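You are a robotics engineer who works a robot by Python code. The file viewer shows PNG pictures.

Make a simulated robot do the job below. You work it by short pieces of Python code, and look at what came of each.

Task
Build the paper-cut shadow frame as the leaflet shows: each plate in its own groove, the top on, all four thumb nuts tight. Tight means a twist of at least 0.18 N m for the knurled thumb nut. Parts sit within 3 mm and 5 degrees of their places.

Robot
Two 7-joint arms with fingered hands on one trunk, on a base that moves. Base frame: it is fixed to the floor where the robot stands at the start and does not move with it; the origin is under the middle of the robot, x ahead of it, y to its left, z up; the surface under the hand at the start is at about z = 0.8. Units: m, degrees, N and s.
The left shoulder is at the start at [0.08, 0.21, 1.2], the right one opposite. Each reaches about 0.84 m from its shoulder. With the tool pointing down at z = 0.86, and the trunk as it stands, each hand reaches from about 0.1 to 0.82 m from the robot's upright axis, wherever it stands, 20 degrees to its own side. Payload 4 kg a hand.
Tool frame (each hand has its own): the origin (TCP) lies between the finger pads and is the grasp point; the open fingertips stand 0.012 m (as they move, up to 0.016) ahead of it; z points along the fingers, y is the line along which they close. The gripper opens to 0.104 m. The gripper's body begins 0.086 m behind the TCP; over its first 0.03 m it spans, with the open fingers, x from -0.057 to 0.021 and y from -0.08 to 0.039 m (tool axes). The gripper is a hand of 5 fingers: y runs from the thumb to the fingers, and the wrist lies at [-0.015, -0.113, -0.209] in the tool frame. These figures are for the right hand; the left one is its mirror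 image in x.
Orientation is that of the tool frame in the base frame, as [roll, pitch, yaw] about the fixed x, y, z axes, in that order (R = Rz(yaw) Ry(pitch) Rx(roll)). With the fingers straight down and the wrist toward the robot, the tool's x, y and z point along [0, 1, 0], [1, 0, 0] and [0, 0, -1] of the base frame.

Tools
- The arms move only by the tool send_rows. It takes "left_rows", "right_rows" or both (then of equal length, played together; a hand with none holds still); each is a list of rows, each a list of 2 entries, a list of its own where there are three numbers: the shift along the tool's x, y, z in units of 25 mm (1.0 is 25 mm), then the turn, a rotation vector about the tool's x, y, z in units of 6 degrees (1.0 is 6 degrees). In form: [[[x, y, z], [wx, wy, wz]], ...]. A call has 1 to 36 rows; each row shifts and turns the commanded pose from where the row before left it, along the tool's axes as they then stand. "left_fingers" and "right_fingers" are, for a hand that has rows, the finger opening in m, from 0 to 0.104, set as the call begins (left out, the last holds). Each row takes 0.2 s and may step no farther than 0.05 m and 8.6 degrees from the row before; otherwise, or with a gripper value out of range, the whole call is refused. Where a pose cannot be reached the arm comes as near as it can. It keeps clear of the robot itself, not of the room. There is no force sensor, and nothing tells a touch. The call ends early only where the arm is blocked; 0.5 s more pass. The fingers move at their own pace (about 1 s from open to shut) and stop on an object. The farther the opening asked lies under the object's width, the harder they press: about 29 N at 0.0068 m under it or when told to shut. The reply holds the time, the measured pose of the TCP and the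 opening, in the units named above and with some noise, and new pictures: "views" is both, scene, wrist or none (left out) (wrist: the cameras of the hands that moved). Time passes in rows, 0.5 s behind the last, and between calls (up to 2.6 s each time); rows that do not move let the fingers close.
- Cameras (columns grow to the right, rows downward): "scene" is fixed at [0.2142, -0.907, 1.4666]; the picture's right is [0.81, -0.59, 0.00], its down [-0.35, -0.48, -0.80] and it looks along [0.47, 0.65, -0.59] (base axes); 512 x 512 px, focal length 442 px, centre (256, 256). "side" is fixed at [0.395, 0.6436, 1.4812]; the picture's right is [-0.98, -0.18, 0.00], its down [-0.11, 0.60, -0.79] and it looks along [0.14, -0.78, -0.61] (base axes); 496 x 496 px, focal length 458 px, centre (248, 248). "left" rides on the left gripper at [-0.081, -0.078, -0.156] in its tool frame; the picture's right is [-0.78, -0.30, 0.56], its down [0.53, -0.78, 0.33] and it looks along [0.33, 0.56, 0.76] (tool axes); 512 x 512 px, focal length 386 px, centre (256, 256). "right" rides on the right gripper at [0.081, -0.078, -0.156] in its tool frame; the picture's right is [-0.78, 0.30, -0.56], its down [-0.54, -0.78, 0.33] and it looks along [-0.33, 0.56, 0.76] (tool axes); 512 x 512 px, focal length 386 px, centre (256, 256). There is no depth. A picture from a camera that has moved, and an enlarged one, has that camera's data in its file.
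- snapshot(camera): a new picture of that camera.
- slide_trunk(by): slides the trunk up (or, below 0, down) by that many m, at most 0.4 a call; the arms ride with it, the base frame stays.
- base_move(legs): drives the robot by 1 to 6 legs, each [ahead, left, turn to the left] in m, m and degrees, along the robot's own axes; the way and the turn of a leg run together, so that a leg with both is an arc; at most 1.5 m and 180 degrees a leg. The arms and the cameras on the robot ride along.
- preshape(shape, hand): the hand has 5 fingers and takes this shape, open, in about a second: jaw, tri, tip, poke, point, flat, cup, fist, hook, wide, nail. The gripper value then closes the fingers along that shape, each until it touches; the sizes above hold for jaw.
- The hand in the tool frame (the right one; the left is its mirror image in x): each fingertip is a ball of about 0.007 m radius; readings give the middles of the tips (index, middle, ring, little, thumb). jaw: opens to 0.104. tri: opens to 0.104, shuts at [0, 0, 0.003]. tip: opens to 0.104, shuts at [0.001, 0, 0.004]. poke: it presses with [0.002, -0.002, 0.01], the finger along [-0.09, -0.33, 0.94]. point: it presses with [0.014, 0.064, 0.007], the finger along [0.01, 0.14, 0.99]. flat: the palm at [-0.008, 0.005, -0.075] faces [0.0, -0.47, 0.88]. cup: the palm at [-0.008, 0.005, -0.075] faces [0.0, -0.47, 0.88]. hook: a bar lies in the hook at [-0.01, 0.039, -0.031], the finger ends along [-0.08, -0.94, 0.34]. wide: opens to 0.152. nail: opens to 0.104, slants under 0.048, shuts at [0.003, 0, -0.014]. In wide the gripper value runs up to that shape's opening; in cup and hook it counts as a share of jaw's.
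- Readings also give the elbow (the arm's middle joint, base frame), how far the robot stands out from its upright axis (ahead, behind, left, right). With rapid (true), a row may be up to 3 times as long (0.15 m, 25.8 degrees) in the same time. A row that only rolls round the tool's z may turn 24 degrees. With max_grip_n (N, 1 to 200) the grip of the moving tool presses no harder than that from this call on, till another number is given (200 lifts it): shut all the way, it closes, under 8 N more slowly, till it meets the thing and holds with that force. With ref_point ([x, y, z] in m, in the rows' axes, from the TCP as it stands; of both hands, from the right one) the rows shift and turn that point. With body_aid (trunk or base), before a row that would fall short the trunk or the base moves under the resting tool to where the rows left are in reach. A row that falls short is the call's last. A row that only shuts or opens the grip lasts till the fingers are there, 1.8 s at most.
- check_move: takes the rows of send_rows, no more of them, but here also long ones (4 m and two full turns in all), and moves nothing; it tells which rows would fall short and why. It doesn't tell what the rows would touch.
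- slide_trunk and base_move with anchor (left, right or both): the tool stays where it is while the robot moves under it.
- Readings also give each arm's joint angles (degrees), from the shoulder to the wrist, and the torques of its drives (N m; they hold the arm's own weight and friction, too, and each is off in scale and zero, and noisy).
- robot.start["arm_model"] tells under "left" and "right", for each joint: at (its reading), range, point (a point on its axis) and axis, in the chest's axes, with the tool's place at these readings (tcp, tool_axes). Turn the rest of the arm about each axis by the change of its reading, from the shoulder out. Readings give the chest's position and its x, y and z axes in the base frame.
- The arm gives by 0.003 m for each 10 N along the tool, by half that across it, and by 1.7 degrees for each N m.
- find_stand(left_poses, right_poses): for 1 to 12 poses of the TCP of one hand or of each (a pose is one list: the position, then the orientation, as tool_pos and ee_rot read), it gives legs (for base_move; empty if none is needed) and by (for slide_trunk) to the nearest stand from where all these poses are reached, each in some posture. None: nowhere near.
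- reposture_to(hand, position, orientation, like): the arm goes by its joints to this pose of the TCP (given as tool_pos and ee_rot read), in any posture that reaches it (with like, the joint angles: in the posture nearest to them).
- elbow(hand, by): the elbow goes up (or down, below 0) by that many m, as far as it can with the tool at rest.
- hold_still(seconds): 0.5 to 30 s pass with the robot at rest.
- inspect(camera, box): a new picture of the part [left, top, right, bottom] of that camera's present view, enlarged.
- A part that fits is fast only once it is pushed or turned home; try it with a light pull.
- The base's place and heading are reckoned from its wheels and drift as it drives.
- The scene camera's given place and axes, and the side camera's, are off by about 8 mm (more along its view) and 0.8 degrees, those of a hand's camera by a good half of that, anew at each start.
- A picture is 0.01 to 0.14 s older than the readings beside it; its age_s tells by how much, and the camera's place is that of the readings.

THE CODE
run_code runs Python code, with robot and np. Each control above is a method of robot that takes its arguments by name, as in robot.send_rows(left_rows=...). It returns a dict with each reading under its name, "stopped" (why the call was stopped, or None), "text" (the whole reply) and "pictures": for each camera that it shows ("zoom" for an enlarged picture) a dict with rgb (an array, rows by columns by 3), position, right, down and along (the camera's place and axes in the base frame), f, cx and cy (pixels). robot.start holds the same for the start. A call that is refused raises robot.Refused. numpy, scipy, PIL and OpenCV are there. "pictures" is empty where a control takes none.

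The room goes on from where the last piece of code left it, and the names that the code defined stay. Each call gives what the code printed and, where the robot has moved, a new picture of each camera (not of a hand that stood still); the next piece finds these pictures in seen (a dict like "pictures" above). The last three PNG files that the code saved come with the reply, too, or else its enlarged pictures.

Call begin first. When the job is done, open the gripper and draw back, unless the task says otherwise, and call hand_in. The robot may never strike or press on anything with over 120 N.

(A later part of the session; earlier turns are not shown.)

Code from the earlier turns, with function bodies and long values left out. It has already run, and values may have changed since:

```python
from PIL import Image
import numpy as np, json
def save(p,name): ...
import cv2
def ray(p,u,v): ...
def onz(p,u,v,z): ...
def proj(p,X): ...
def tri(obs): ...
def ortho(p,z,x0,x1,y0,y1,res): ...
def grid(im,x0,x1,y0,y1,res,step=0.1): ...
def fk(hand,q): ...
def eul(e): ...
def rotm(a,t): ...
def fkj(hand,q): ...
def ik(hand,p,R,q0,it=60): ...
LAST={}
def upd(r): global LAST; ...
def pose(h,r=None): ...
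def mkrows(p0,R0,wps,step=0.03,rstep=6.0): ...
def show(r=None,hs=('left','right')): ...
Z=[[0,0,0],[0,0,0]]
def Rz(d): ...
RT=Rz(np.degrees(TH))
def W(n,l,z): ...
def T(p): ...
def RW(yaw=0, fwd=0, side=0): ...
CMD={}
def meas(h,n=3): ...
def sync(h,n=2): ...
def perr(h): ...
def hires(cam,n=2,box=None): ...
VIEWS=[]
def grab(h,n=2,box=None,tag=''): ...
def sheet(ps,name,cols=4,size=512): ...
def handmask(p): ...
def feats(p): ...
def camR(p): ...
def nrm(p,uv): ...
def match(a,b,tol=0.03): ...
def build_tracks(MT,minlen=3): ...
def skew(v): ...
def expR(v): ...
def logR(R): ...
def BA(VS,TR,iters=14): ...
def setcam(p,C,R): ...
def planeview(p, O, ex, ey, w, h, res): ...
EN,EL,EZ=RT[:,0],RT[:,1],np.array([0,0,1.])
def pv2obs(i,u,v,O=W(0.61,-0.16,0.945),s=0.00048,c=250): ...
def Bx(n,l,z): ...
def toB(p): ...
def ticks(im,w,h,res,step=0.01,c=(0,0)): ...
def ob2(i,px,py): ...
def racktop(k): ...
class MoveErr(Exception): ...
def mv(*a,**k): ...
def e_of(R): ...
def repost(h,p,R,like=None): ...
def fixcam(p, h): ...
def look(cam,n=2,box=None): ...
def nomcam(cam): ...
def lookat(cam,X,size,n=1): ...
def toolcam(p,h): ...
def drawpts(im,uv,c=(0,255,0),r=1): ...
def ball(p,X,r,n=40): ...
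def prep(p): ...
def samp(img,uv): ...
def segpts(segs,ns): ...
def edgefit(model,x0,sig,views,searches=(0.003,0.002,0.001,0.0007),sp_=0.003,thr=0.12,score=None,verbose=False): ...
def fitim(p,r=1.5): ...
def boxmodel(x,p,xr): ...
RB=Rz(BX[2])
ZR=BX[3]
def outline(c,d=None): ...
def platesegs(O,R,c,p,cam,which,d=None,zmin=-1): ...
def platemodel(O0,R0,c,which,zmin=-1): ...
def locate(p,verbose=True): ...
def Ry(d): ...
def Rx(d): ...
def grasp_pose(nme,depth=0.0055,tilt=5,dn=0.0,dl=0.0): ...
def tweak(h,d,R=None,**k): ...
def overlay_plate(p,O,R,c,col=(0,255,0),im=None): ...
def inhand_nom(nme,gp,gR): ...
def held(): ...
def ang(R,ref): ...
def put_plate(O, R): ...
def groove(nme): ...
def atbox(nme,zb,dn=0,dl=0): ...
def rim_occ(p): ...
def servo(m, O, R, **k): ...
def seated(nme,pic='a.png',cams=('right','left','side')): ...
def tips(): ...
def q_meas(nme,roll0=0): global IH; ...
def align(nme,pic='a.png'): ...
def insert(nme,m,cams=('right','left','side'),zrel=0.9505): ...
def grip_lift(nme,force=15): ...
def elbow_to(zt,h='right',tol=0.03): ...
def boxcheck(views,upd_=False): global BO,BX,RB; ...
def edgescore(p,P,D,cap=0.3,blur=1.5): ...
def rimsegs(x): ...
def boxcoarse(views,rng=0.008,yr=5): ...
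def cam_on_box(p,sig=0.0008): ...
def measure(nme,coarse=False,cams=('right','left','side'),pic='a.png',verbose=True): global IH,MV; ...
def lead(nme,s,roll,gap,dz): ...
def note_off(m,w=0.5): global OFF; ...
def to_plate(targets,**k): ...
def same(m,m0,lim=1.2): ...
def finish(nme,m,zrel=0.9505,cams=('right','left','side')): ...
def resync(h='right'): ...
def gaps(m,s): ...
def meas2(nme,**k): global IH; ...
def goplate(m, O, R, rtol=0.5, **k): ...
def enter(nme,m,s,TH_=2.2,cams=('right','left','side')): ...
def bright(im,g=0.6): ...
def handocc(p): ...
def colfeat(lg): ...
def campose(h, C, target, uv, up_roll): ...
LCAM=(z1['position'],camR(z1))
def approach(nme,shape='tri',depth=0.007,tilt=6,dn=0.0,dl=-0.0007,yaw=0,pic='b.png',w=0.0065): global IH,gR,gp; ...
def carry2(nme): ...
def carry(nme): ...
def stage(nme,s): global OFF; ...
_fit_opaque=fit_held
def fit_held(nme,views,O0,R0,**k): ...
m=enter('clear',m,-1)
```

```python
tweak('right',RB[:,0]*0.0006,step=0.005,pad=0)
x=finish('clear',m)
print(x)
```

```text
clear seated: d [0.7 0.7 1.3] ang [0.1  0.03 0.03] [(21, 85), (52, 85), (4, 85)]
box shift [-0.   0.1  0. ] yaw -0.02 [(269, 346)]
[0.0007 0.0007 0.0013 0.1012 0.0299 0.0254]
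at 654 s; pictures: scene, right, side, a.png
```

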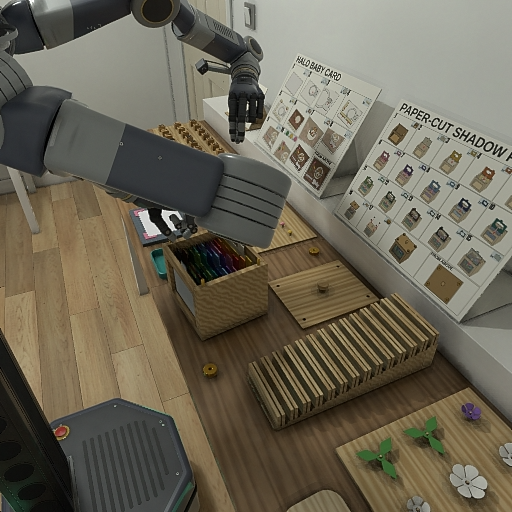

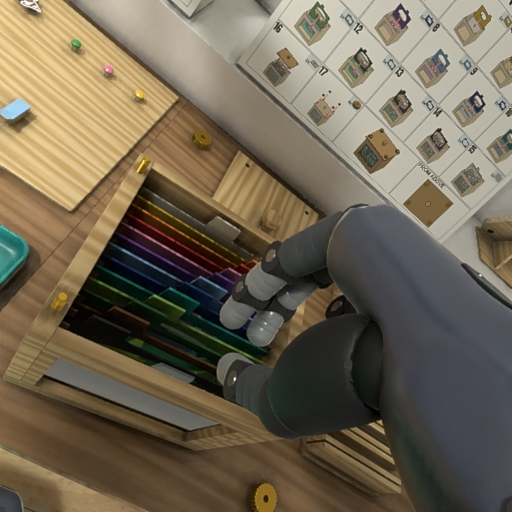

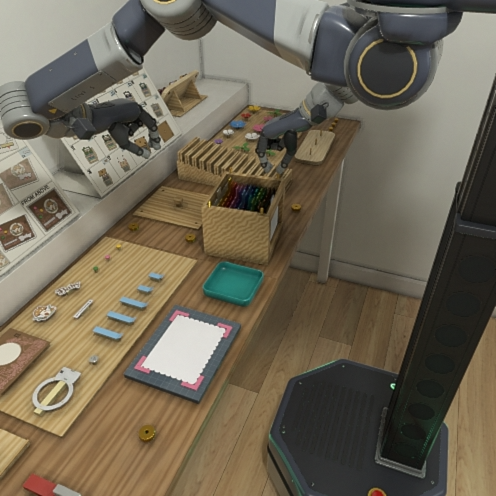

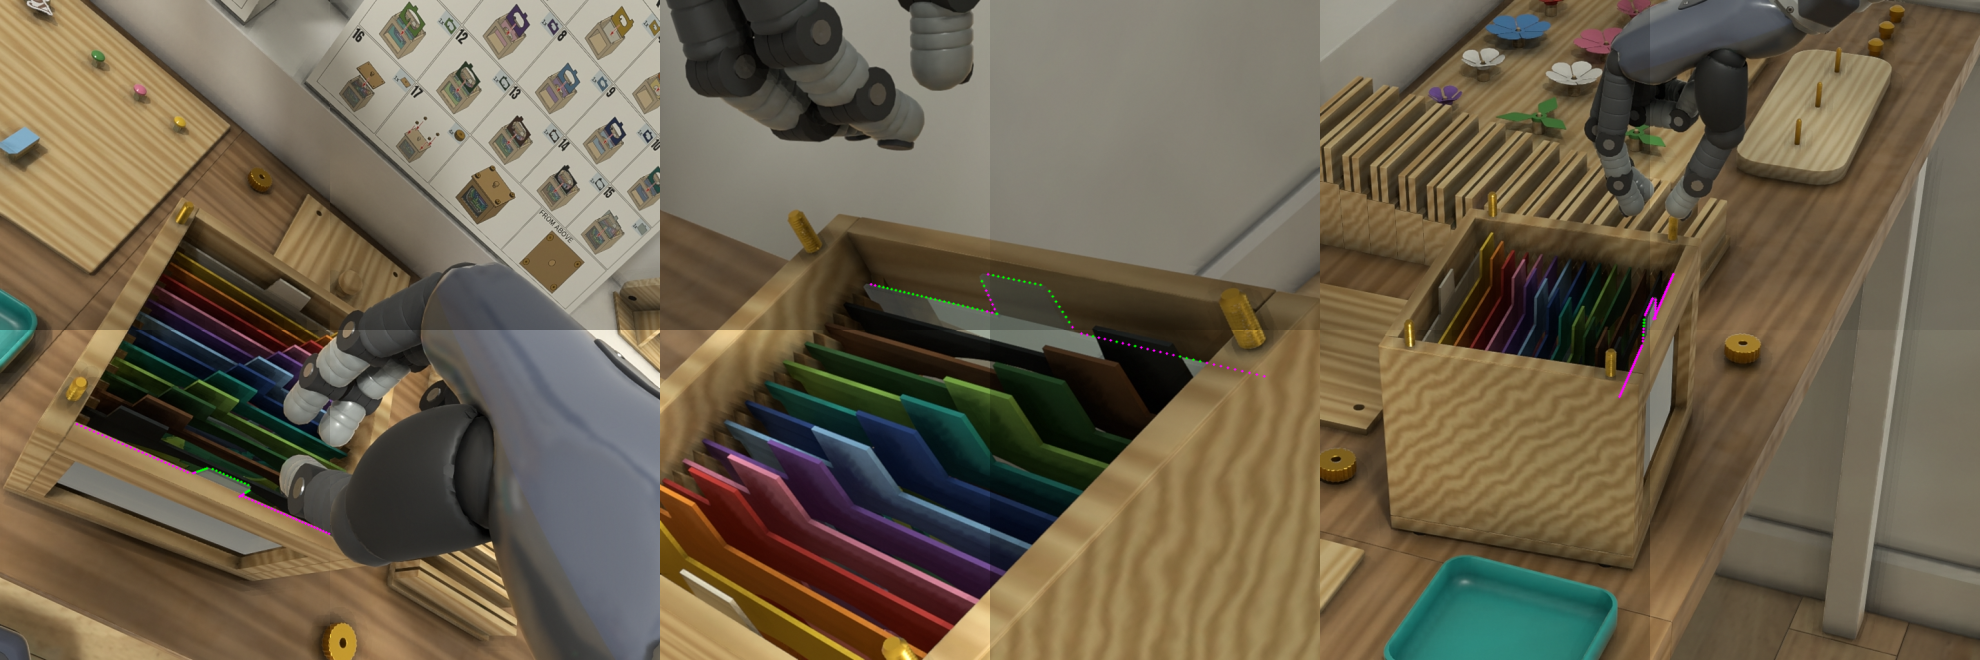

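```python
a=look('right',1,[250,20,420,190]);b=look('right',1,[340,110,490,260])
sheet([a,b],'a.png',2,900)
ims=[]
for i,p in enumerate(VIEWS):
    X=W(0.84,-0.24,0.806);uv=proj(p,X);N=p['rgb'].shape[0]
    if (uv>0).all() and (uv<N).all() and (X-p['position'])@p['along']>0:
        im=planeview(p,X,-EL,EN,0.3,0.3,0.0006);im=ticks(im,0.3,0.3,0.0006);cv2.putText(im,str(i),(200,30),0,1,(255,0,0),2);ims.append(im)
        print(i,np.round(T(p['position']),3))
sheet(ims,'b.png',4,500)
```

```text
0 [ 0.53  -0.22   1.259]
1 [ 0.528 -0.338  1.24 ]
2 [ 0.609 -0.419  1.239]
3 [ 0.722 -0.43   1.249]
4 [ 0.725 -0.297  1.264]
5 [ 0.62  -0.164  1.233]
6 [ 0.548 -0.12   1.24 ]
7 [ 0.486 -0.09   1.225]
8 [0.593 0.01  1.222]
9 [ 0.635 -0.042  1.233]
10 [ 0.486 -0.256  1.237]
11 [ 0.485 -0.313  1.301]
12 [0.543 0.137 1.306]
13 [0.545 0.027 1.258]
14 [ 0.502 -0.094  1.257]
15 [ 0.482 -0.158  1.291]
16 [ 0.6   -0.197  1.282]
17 [ 0.62  -0.096  1.27 ]
18 [0.613 0.107 1.22 ]
19 [0.461 0.089 1.2  ]
20 [0.538 0.234 1.218]
21 [ 0.38  -0.852  1.473]
22 [0.266 0.713 1.482]
at 654 s; pictures: a.png
```

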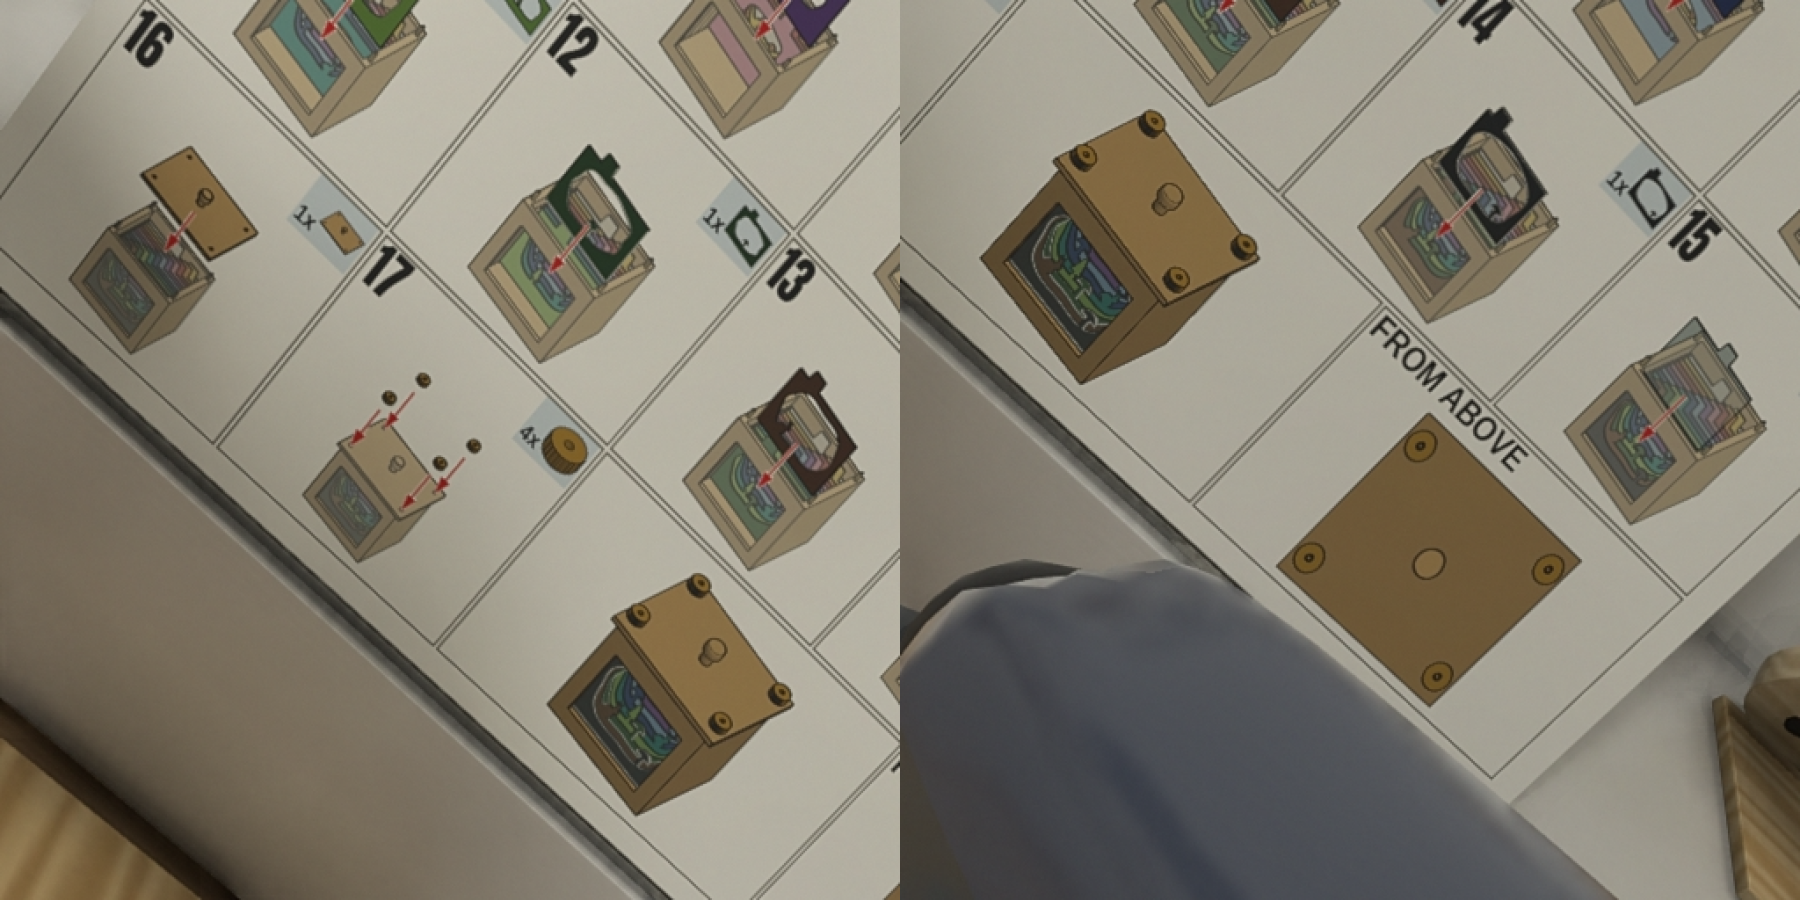

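View b.png

```text
The path b.png is not an absolute path, it should start with `/`. Maybe you meant /b.png?
```

```python
sheet([ims[i] for i in [0,1,2,3,4,5,9,16,17,21,22,11]],'c.png',4,500)
```

```text
at 654 s; pictures: c.png
```

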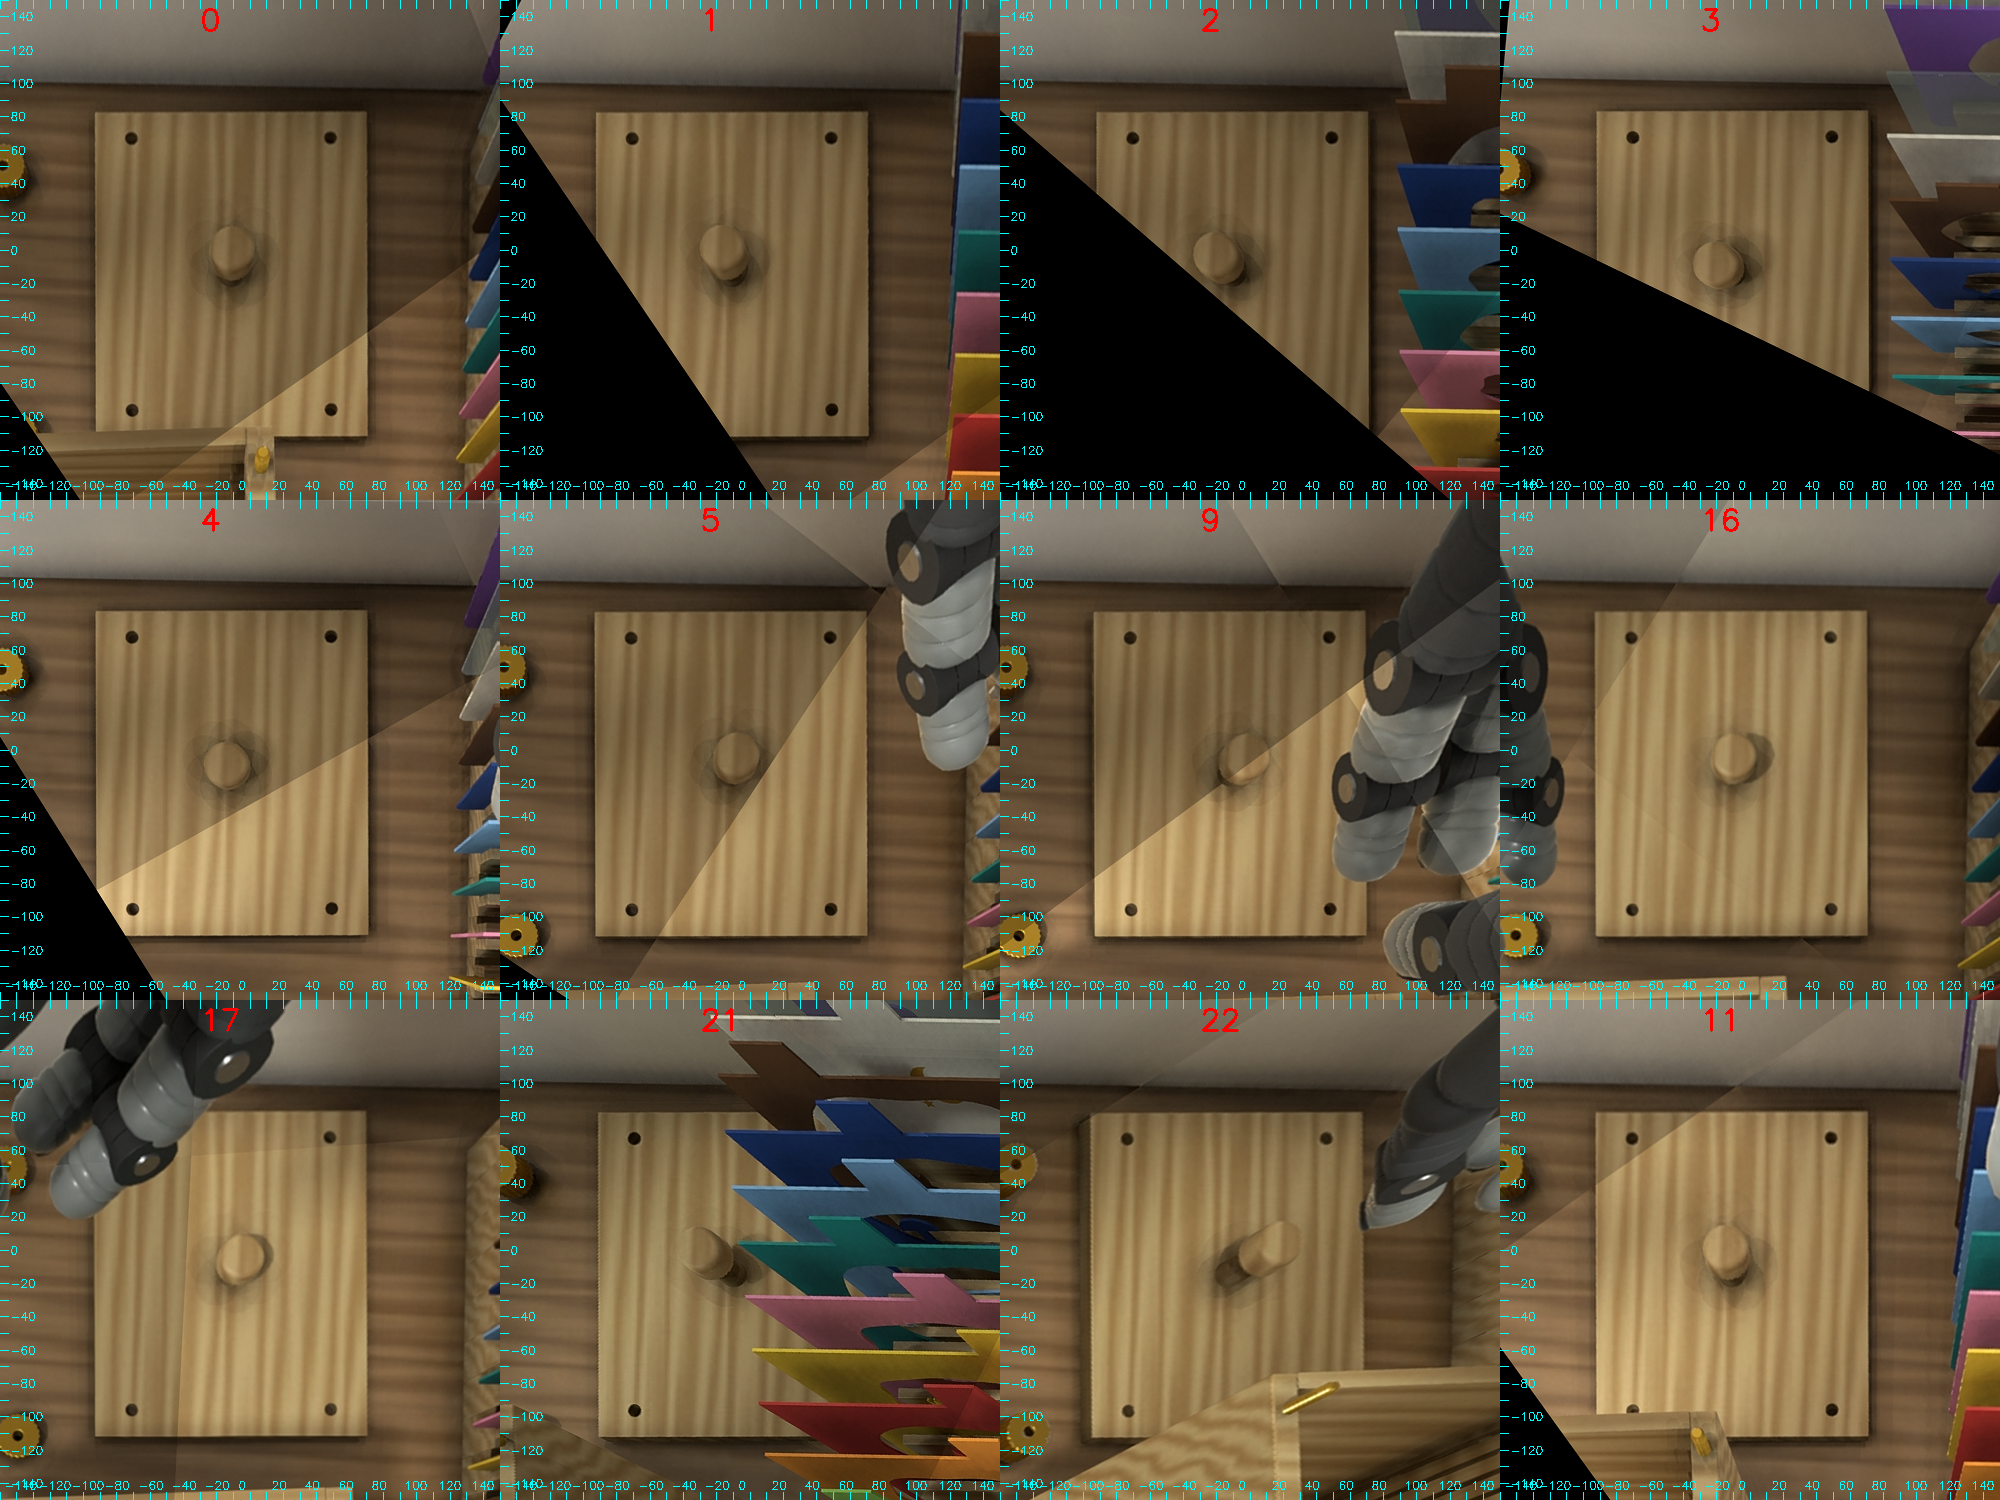

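```python
def circ(C,R,r,n=16,a0=0,a1=360):
    a=np.radians(np.linspace(a0,a1,n+1));P=np.array(C)+r*(np.cos(a)[:,None]*R[:,0]+np.sin(a)[:,None]*R[:,1])
    return [(P[i],P[i+1]) for i in range(n)]
def rect(O,R,a,b,inset=0.003):
    f=lambda x,y:O+R@np.array([x,y,0])
    return [(f(-a+inset,s*b),f(a-inset,s*b)) for s in(1,-1)]+[(f(s*a,-b+inset),f(s*a,b-inset)) for s in(1,-1)]
def topm0(x,p,xr):
    O=W(x[0],x[1],x[2]);R=RT@Rz(x[3])
    S=rect(O,R,x[4],x[5])
    for s in(1,-1):
        for t in(1,-1): S+=circ(O+R@np.array([s*x[6],t*x[7],0]),R,x[8],8)
    return S
vs=[VIEWS[i] for i in [0,1,2,3,4,5,9,16,17,11,21,22]]
for p in vs: p.pop('occ',None)
xt,sd,info=edgefit(topm0,[0.8255,-0.2285,0.806,0.2,0.0975,0.0815,0.0816,0.06,0.0035],[.003,.003,.003,1,.002,.002,.002,.002,.001],vs,searches=(0.002,0.001,0.0007))
print(np.round(xt,4),np.round(sd,5),info)
# side views of the knob
K=W(xt[0],xt[1],0.82);ims=[]
for p in [VIEWS[21],VIEWS[22],VIEWS[19],VIEWS[20],VIEWS[7],VIEWS[10],lookat('scene',K,0.08,1),lookat('side',K,0.08,1)]:
    d=K-p['position'];d[2]=0;d/=np.linalg.norm(d);ex=np.cross(d,EZ)
    ims.append(ticks(planeview(p,K,ex,EZ,0.08,0.08,0.00016),0.08,0.08,0.00016,0.005,c=(0,0.02)))
sheet(ims,'a.png',4,500)
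```

```text
[ 0.8266 -0.2289  0.8041  0.1867  0.0979  0.082   0.0819  0.0599  0.0037] [0.     0.     0.     0.0127 0.     0.     0.     0.     0.    ] [(260, 294), (212, 294), (161, 294), (168, 294), (276, 294), (279, 294), (189, 294), (218, 294), (193, 294), (243, 294), (178, 294), (224, 294)]
at 654 s; pictures: a.png
```

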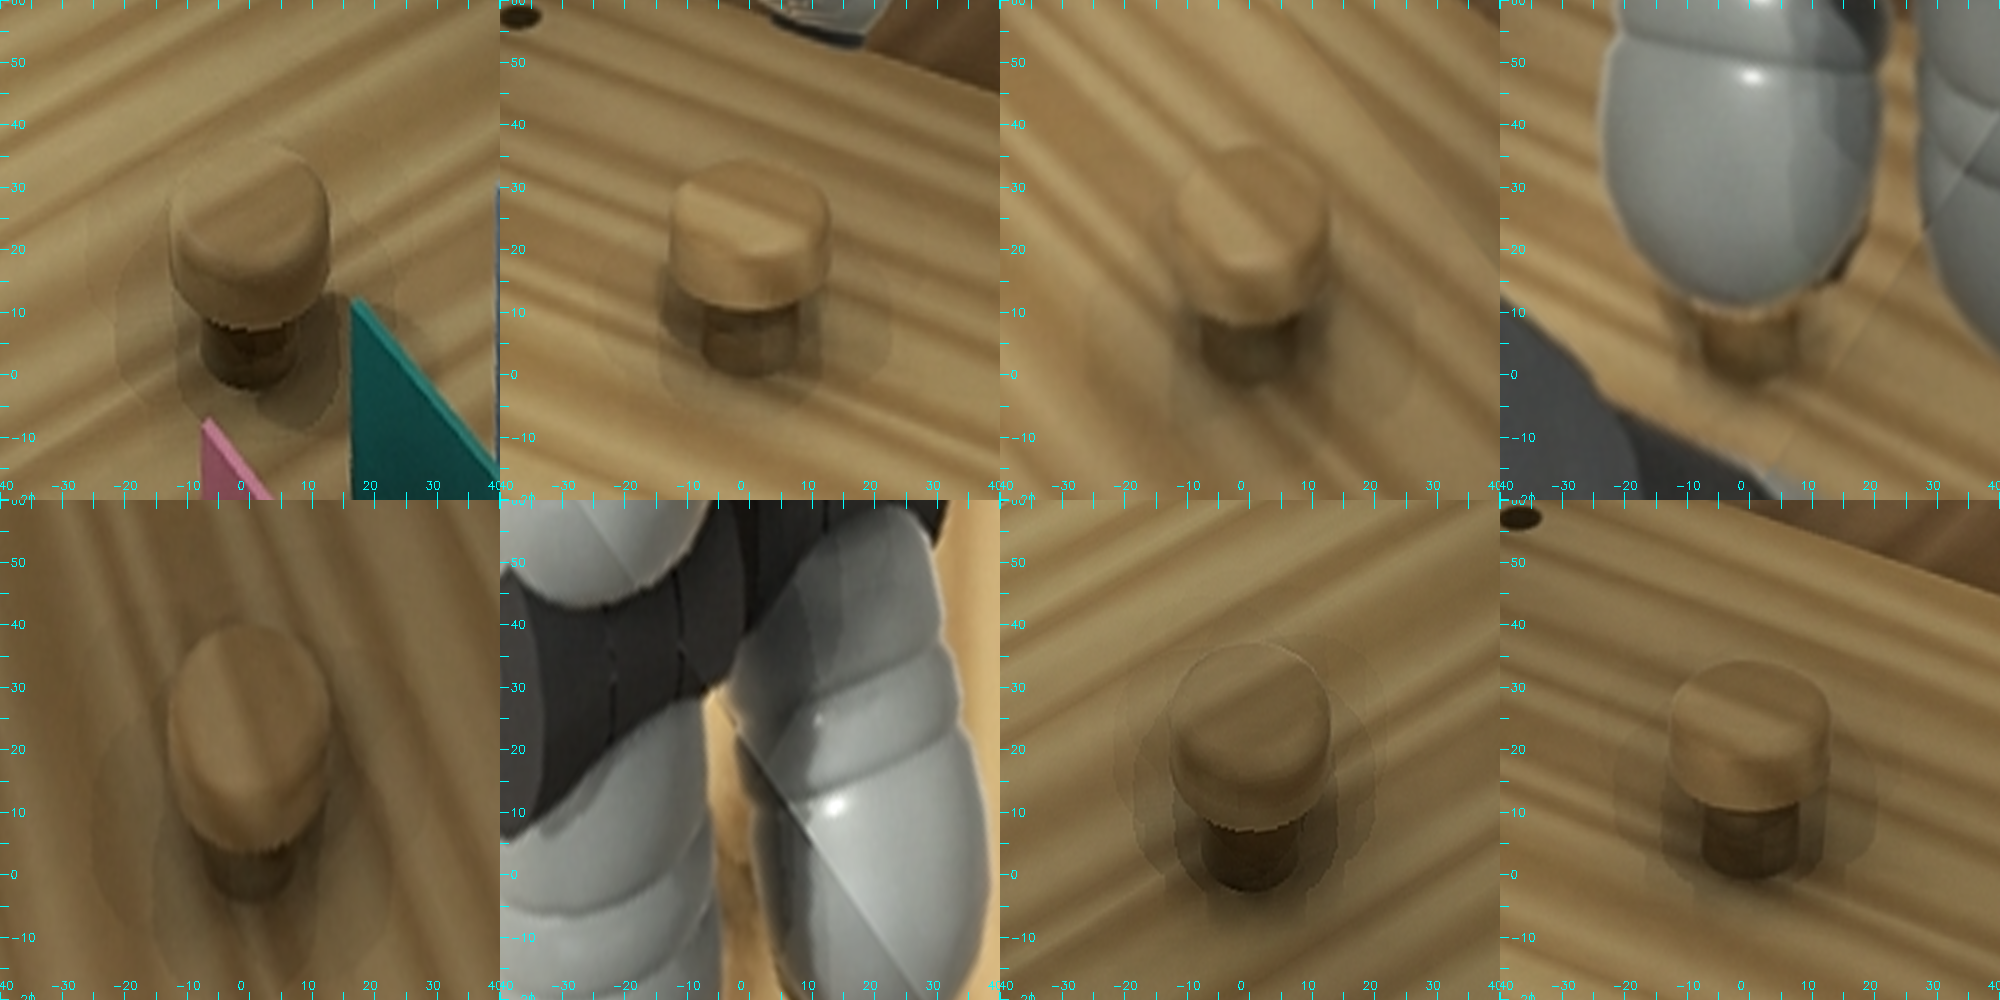

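```python
N0={'A':(0.53,-0.33),'B':(0.89,-0.09),'C':(0.73,-0.10),'D':(0.57,0.40)}
ims=[]
for k,(n,l) in N0.items():
    X=W(n,l,0.81);c=[]
    for i,p in enumerate(VIEWS):
        uv=proj(p,X);N=p['rgb'].shape[0]
        if (uv>30).all() and (uv<N-30).all() and (X-p['position'])@p['along']>0 and handmask(p)[int(uv[1]),int(uv[0])]>0:
            c.append(i)
    print(k,c)
    c=sorted(c,key=lambda i:np.linalg.norm(VIEWS[i]['position']-X))[:4]
    for i in c:
        im=ticks(planeview(VIEWS[i],X,-EL,EN,0.1,0.1,0.0002),0.1,0.1,0.0002,0.005);cv2.putText(im,k+str(i),(200,40),0,1,(255,0,0),2);ims.append(im)
    for j in range(4-len(c)): ims.append(np.zeros((500,500,3),np.uint8))
sheet(ims,'a.png',4,480)
```

```text
A [0, 7, 8, 15, 18, 20, 21, 22]
B [0, 4, 5, 6, 7, 8, 9, 10, 11, 12, 21, 22]
C [5, 6, 8, 9, 10, 12, 13, 14, 17, 18, 19, 21, 22]
D [21]
at 654 s; pictures: a.png
```

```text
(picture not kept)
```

```python
I3=np.eye(3)
def nutm(x,p,xr):
    O=W(x[0],x[1],x[2]);return circ(O,I3,x[3],12)+circ(O,I3,x[4],24)
NUT={}
for k,(n,l),ids in [('A',(0.519,-0.3308),[0,7,21,22]),('B',(0.8872,-0.093),[0,4,5,6,7,8,9,21,22]),('C',(0.7278,-0.1007),[5,8,9,17,18,22]),('D',(0.557,0.40),[21,22])]:
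    vs=[VIEWS[i] for i in ids]
    for p in vs: p.pop('occ',None)
    x,sd,info=edgefit(nutm,[n,l,0.81,0.0032,0.0127],[.002,.002,.001 if k!='D' else .0003,.0005,.0005],vs,searches=(0.0015,0.001,0.0007))
    NUT[k]=W(*x[:3]);print(k,np.round(x,4),info)
print(toB(CMD['right'][0]),T(CMD['right'][0]))
C=Bx(-0.01,-0.03,1.22)
for roll in range(-90,91,15):
    for uv in [(170,190),(200,170)]:
        p,R=campose('right',C,Bx(0,0,0.93),uv,roll)
        print(roll,uv,np.round(T(p),3),np.round(T(R[:,2]),2),np.round(T(R[:,1]),2))
```

```text
A [ 0.5188 -0.3302  0.8116  0.0031  0.0127] [(72, 72), (72, 72), (68, 72), (37, 72)]
B [ 0.8863 -0.0932  0.8113  0.0029  0.0128] [(72, 72), (72, 72), (72, 72), (72, 72), (70, 72), (72, 72), (72, 72), (72, 72), (43, 72)]
C [ 0.7273 -0.1006  0.811   0.003   0.0128] [(68, 72), (72, 72), (42, 72), (72, 72), (67, 72), (47, 72)]
D [0.557  0.3993 0.81   0.003  0.0124] [(56, 72), (0, 72)]
[-0.0665  0.0007  1.0099] [ 0.5339 -0.1598  1.0099]
-90 (170, 190) [ 0.677 -0.151  1.049] [ 0.38 -0.41 -0.83] [-0.53  0.64 -0.55]
-90 (200, 170) [ 0.683 -0.167  1.05 ] [ 0.39 -0.48 -0.78] [-0.51  0.6  -0.62]
-75 (170, 190) [ 0.678 -0.172  1.047] [ 0.24 -0.48 -0.84] [-0.36  0.76 -0.54]
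-75 (200, 170) [ 0.68  -0.188  1.047] [ 0.24 -0.56 -0.8 ] [-0.36  0.71 -0.61]
-60 (170, 190) [ 0.674 -0.193  1.045] [ 0.08 -0.52 -0.85] [-0.17  0.83 -0.52]
-60 (200, 170) [ 0.672 -0.208  1.045] [ 0.07 -0.59 -0.8 ] [-0.18  0.78 -0.59]
-45 (170, 190) [ 0.665 -0.211  1.043] [-0.07 -0.51 -0.85] [ 0.03  0.86 -0.52]
-45 (200, 170) [ 0.659 -0.225  1.043] [-0.1  -0.58 -0.81] [ 0.    0.81 -0.59]
-30 (170, 190) [ 0.652 -0.226  1.041] [-0.22 -0.47 -0.85] [ 0.22  0.83 -0.52]
-30 (200, 170) [ 0.642 -0.239  1.041] [-0.26 -0.53 -0.81] [ 0.19  0.79 -0.58]
-15 (170, 190) [ 0.635 -0.238  1.039] [-0.35 -0.4  -0.85] [ 0.41  0.75 -0.52]
-15 (200, 170) [ 0.622 -0.248  1.039] [-0.41 -0.44 -0.8 ] [ 0.37  0.72 -0.59]
0 (170, 190) [ 0.616 -0.245  1.038] [-0.46 -0.29 -0.84] [ 0.57  0.63 -0.53]
0 (200, 170) [ 0.6   -0.252  1.039] [-0.53 -0.31 -0.79] [ 0.53  0.61 -0.59]
15 (170, 190) [ 0.595 -0.247  1.037] [-0.54 -0.15 -0.83] [ 0.7   0.46 -0.54]
15 (200, 170) [ 0.577 -0.249  1.038] [-0.62 -0.15 -0.77] [ 0.65  0.45 -0.61]
30 (170, 190) [ 0.573 -0.244  1.037] [-0.58  0.01 -0.81] [ 0.78  0.27 -0.56]
30 (200, 170) [ 0.556 -0.241  1.039] [-0.65  0.02 -0.76] [ 0.73  0.27 -0.63]
45 (170, 190) [ 0.553 -0.235  1.037] [-0.58  0.17 -0.79] [ 0.81  0.06 -0.58]
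45 (200, 170) [ 0.538 -0.227  1.04 ] [-0.64  0.21 -0.74] [ 0.76  0.07 -0.65]
60 (170, 190) [ 0.537 -0.22   1.038] [-0.54  0.33 -0.78] [ 0.78 -0.15 -0.61]
60 (200, 170) [ 0.524 -0.209  1.041] [-0.59  0.38 -0.72] [ 0.73 -0.13 -0.67]
75 (170, 190) [ 0.524 -0.202  1.04 ] [-0.45  0.47 -0.76] [ 0.7  -0.35 -0.63]
75 (200, 170) [ 0.515 -0.189  1.043] [-0.49  0.52 -0.7 ] [ 0.66 -0.31 -0.69]
90 (170, 190) [ 0.517 -0.182  1.042] [-0.34  0.58 -0.75] [ 0.56 -0.51 -0.65]
90 (200, 170) [ 0.512 -0.167  1.045] [-0.36  0.64 -0.68] [ 0.54 -0.46 -0.71]
at 654 s; pictures: none, as the robot has not moved
```

```python
SV=[]
def rview(X,size,n=2):
    p=look('right');locate(p,False);handocc(p);print(cam_on_box(p));return p
SV.append(rview(None,0))
mv('right',[(W(0.56,-0.17,1.06),RW(0,0,0)),(W(0.58,-0.22,1.07),RW(0,-18,-8))],pad=2);show(hs=['right'])
SV.append(rview(None,0))
p=SV[-1]
im=planeview(p,Bx(0,0,0.925),-RB[:,1],RB[:,0],0.2,0.2,0.0002)
Image.fromarray(ticks(im,0.2,0.2,0.0002)).save('a.png');print(toB(p['position']))
```

```text
(array([ 0.5, -0.1, -0.2]), 228)
right [0.5276, -0.3217, 1.0685] [-161.6, 7.5, 82.0] w 0.0106 q [37.6, 78.7, -91.1, 122.1, 59.8, -99.0, 77.8] el [0.4201, -0.5916, 1.2725]
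(array([0.1, 0.1, 0. ]), 295)
[-0.0392  0.0413  1.231 ]
at 656 s; pictures: scene, right, side, a.png
```

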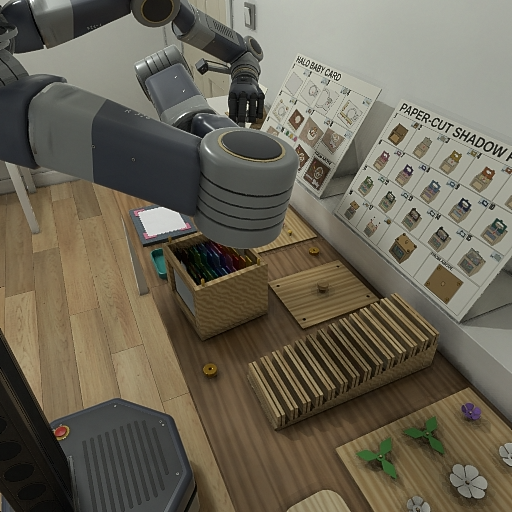

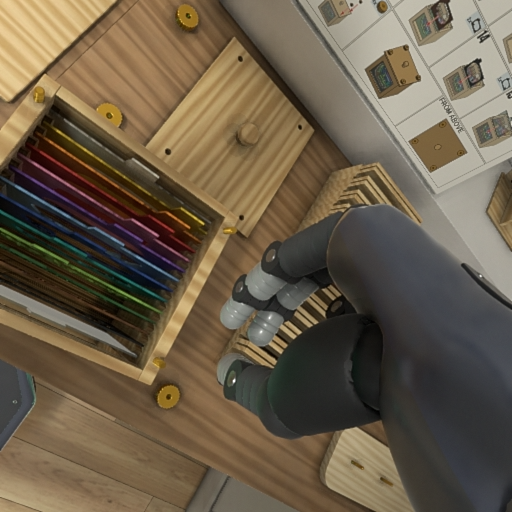

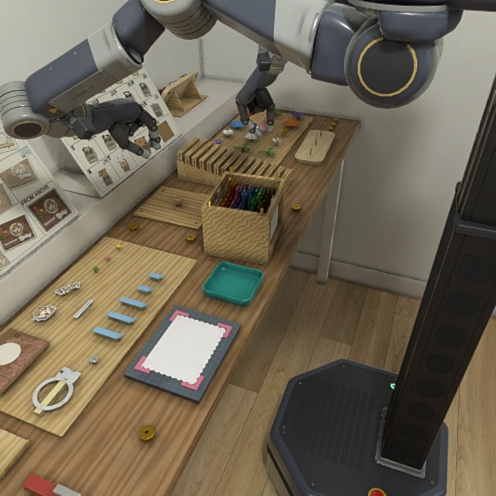

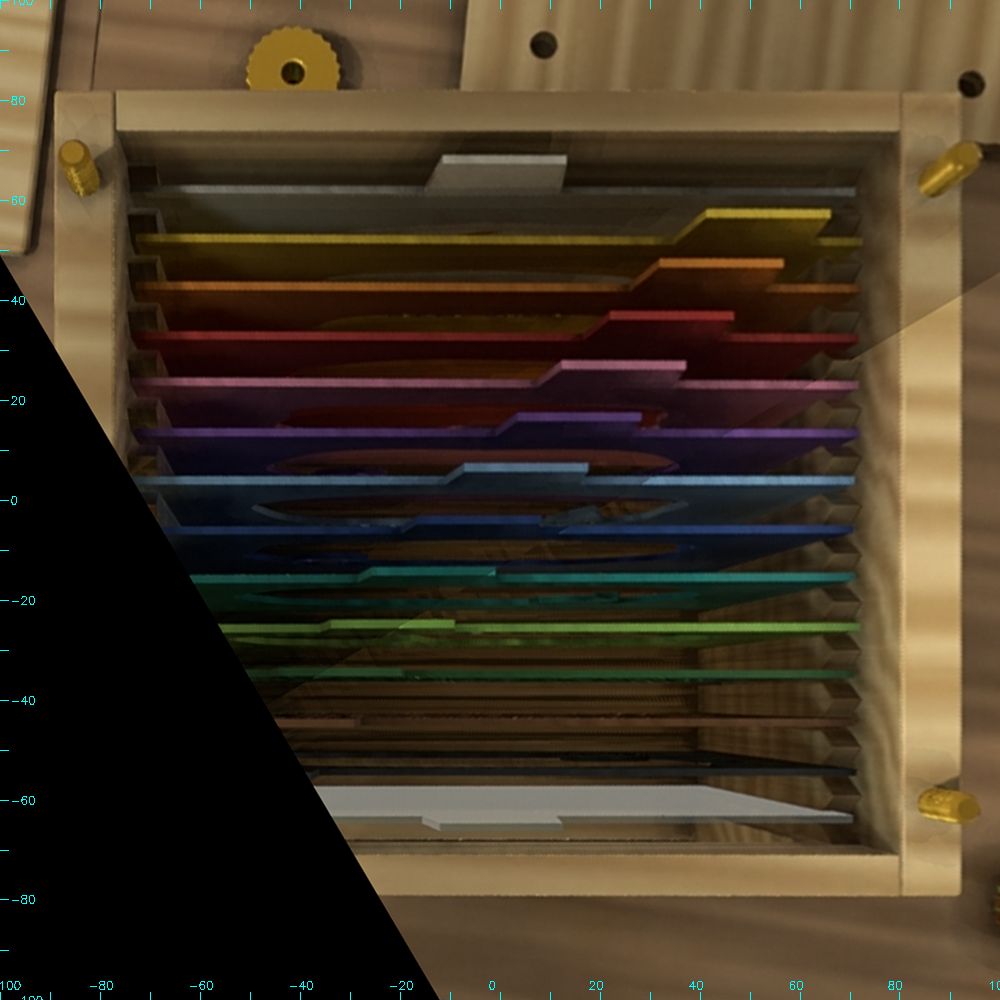

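```python
def cylsil(p,O,a,r,z0,z1):
    d=p['position']-O;d=d-a*(d@a);D=np.linalg.norm(d);d/=D;e=np.cross(a,d)
    S=[]
    for s in(1,-1):
        o=r*(d*r/D+s*e*np.sqrt(1-(r/D)**2));S.append((O+o+a*z0,O+o+a*z1))
    return S
def backarc(p,O,a,r,n=5,span=60,front=False):
    d=p['position']-O;d=d-a*(d@a);d/=np.linalg.norm(d)
    if not front: d=-d
    return circ(O,np.c_[d,np.cross(a,d),a],r,n,-span,span)
pl=lookat('left',Bx(0,0,0.93),0.26,3);setcam(pl,*LCAM);print(cam_on_box(pl))
ps=lookat('side',Bx(0,0,0.93),0.24,2);print(cam_on_box(ps,0.0004));pc=lookat('scene',Bx(0,0,0.93),0.24,2);print(cam_on_box(pc,0.0004))
vs=SV+[pl,ps,pc]
STUD={};ims=[]
for k,(sn,sl) in dict(FL=(-1,1),FR=(-1,-1),BL=(1,1),BR=(1,-1)).items():
    def sm(x,p,xr):
        O=Bx(x[0],x[1],0);return cylsil(p,O,EZ,x[3],ZR+0.002,0.949)+backarc(p,O+EZ*x[2],EZ,x[3]-0.0003)
    x,sd,info=edgefit(sm,[sn*0.06,sl*0.082,0.953,0.0027],[.001,.001,.003,.0005],vs,searches=(0.002,0.001,0.0007),sp_=0.0015)
    print(k,np.round(x,4),info);STUD[k]=x
    for p in vs:
        K=Bx(x[0],x[1],0.945);d=K-p['position'];d[2]=0;d/=np.linalg.norm(d);ex=np.cross(d,EZ)
        ims.append(ticks(planeview(p,K,ex,EZ,0.04,0.04,0.0001),0.04,0.04,0.0001,0.005,c=(0,0.945-ZR)))
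sheet(ims,'a.png',5,400)
```

```text
(array([0.7, 0.5, 0.3]), 288)
(array([ 0.1, -0. , -0.1]), 285)
(array([ 0.2, -0.1, -0.2]), 230)
FL [-0.0599  0.0818  0.9511  0.003 ] [(19, 24), (0, 24), (23, 24), (24, 24), (21, 24)]
FR [-0.0596 -0.082   0.9515  0.0024] [(0, 24), (23, 24), (16, 24), (12, 24), (17, 24)]
BL [0.06   0.0816 0.9509 0.0029] [(13, 24), (24, 24), (22, 24), (13, 24), (4, 24)]
BR [ 0.0598 -0.0822  0.9511  0.0029] [(0, 24), (18, 24), (23, 24), (19, 24), (21, 24)]
at 656 s; pictures: a.png
```

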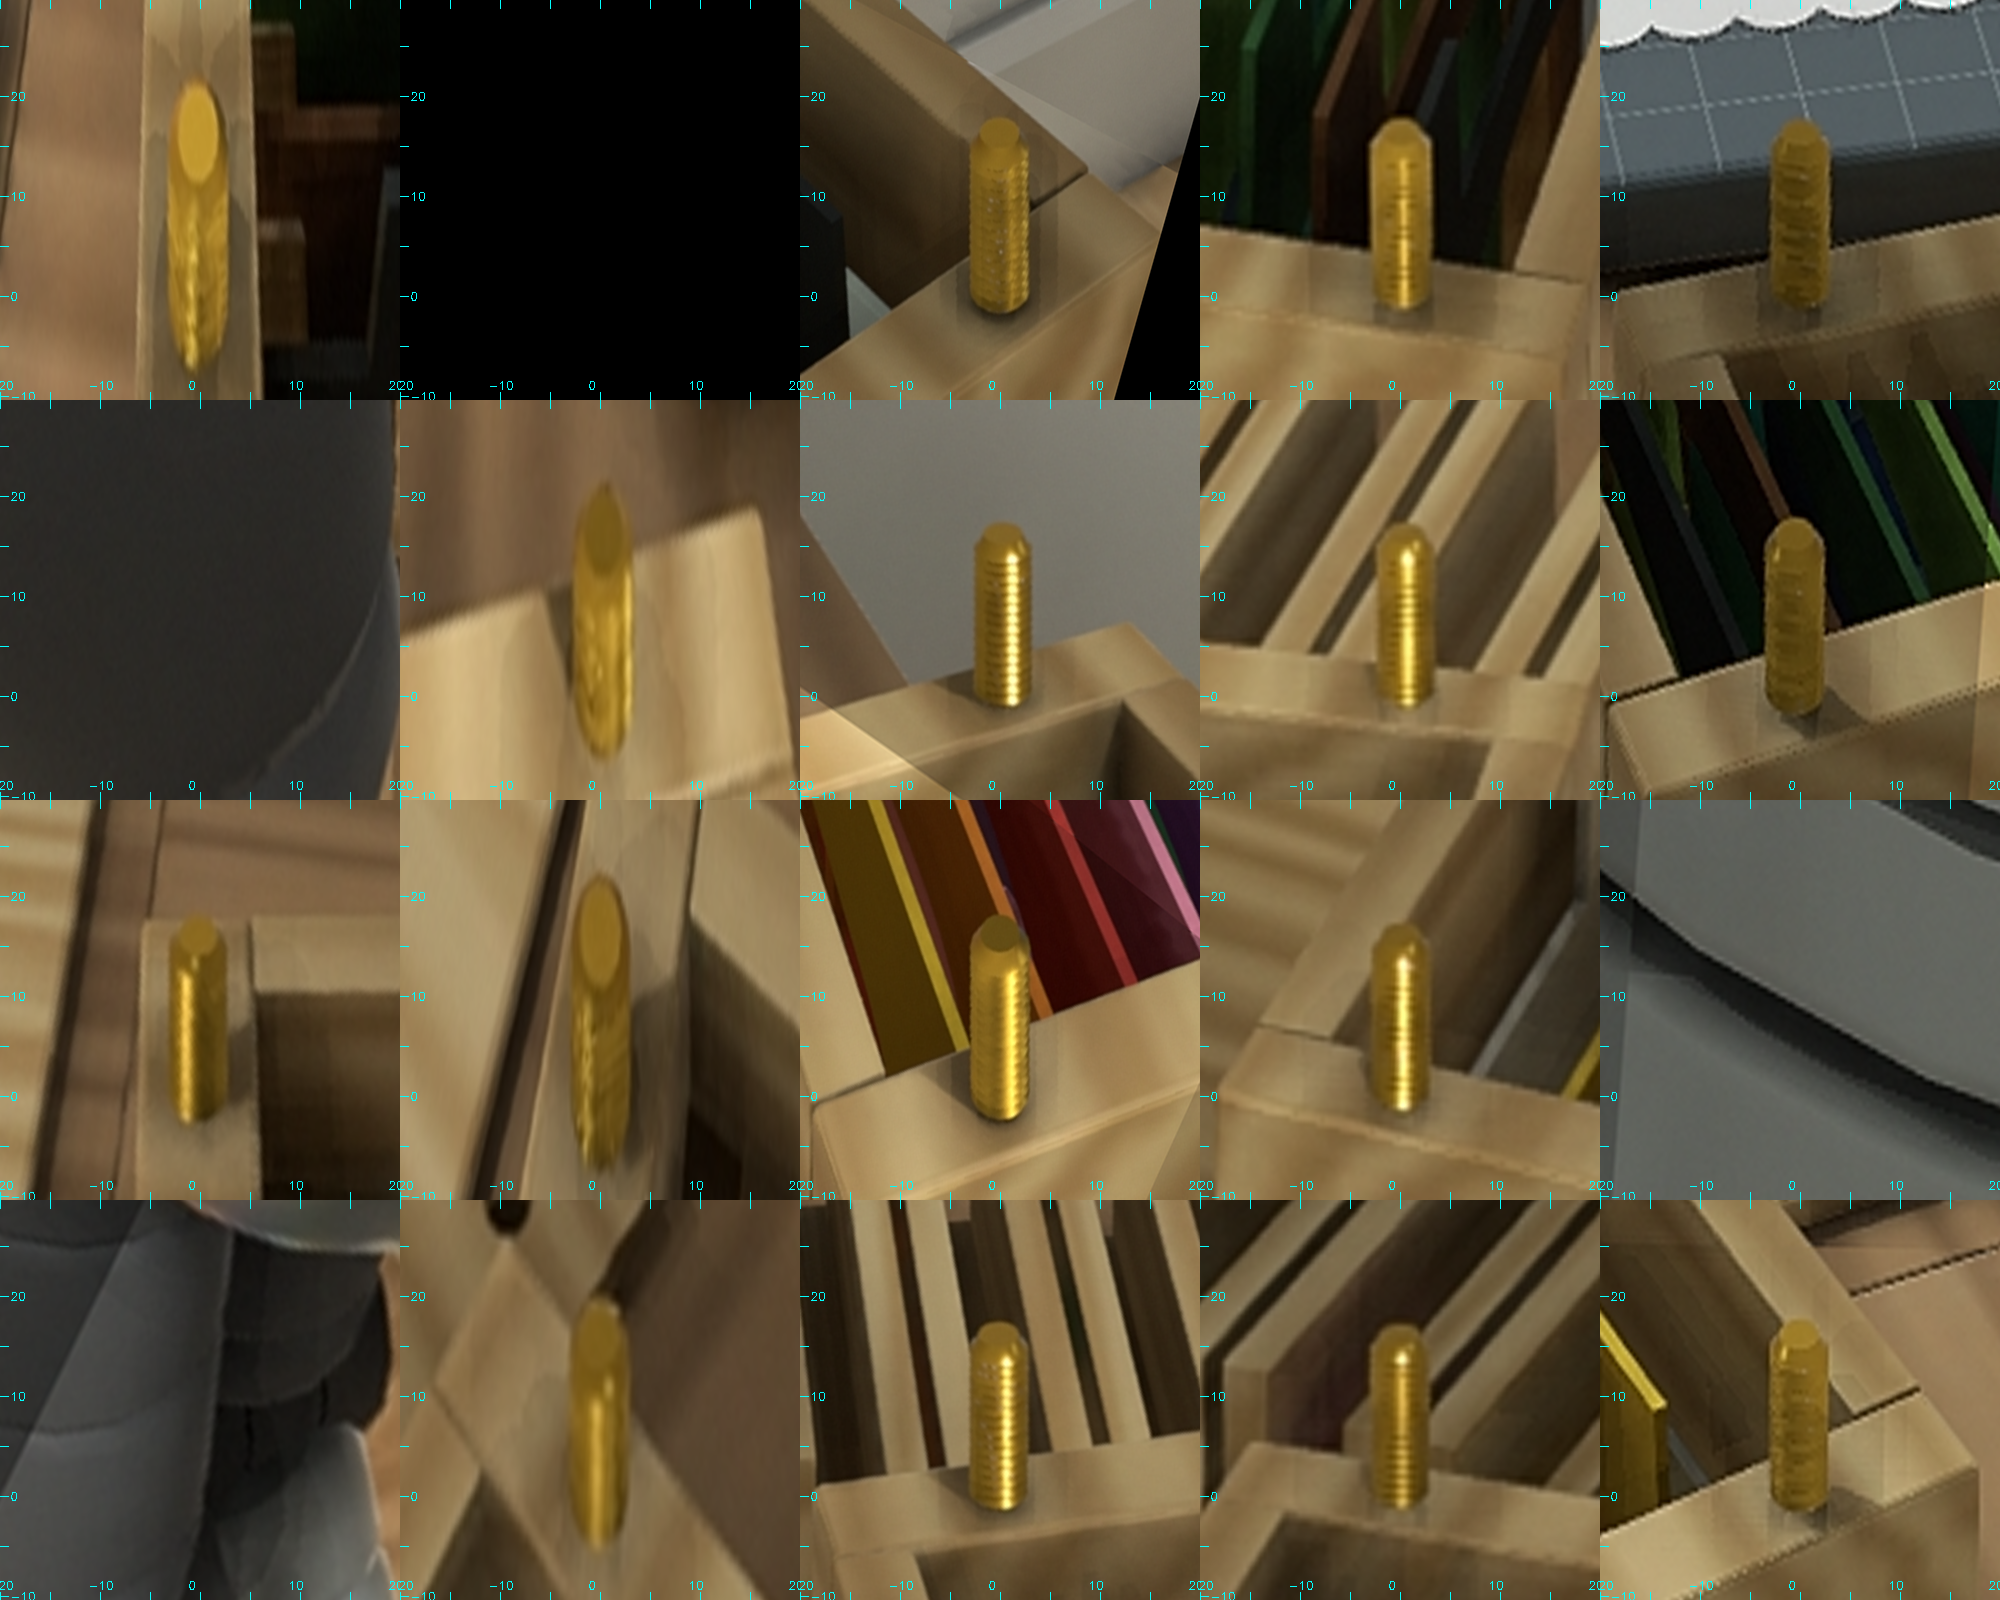

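```python
import time
def toC(p,R):
    c=np.array(LAST['chest position']);A=np.array(LAST['chest axes']).T
    return A.T@(p-c),A.T@R
def ikw(h,p,R,q0=None):
    pc,Rc=toC(p,R);q,e,mg,P=ik(h,pc,Rc,LAST[h+'_joint angles'] if q0 is None else q0)
    c=np.array(LAST['chest position']);A=np.array(LAST['chest axes']).T
    return q,e,mg,np.array(P)@A.T+c
KN=W(xt[0],xt[1],0.826)
for yaw in [0,30,60,75,90,105]:
    q,e,mg,P=ikw('right',KN,RW(yaw));print('pick',yaw,np.round(q),round(e,4),round(mg),np.round(T(P[3]),2))
for yaw in [-30,-15,0,15,30]:
    q,e,mg,P=ikw('right',Bx(0,0,0.96),RW(yaw));print('place',yaw,np.round(q),round(e,4),round(mg),np.round(T(P[3]),2))
```

```text
pick 0 [ 25.  41. -74.  56.  15. -44.  45.] 0.0 54 [ 0.47 -0.41  1.1 ]
pick 30 [ 29.  45. -75.  50.  54. -35. -12.] 0.0 48 [ 0.48 -0.42  1.12]
pick 60 [ 19.  49. -60.  31.  82. -50. -70.] 0.0 29 [ 0.5  -0.4   1.13]
pick 75 [  9.  55. -50.  13.  86. -60. -94.] 0.0 11 [ 0.54 -0.36  1.15]
pick 90 [   1.   63.  -45.    2.   88.  -69. -115.] 0.0712 0 [ 0.56 -0.32  1.19]
pick 105 [  -9.   70.  -51.    2.   95.  -78. -136.] 0.2208 0 [ 0.58 -0.28  1.22]
place -30 [  19.   58. -107.  108.   23. -107.  122.] 0.0 8 [ 0.54 -0.41  1.18]
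place -15 [  32.   44. -105.  113.    5. -101.   94.] 0.0 14 [ 0.47 -0.44  1.12]
place 0 [  43.   41. -109.  116.    3.  -89.   76.] 0.0 26 [ 0.44 -0.46  1.11]
place 15 [  51.   44. -112.  118.    9.  -76.   61.] 0.0 29 [ 0.42 -0.49  1.13]
place 30 [  57.   47. -113.  117.   18.  -65.   42.] 0.0 30 [ 0.41 -0.51  1.13]
at 656 s; pictures: none, as the robot has not moved
```

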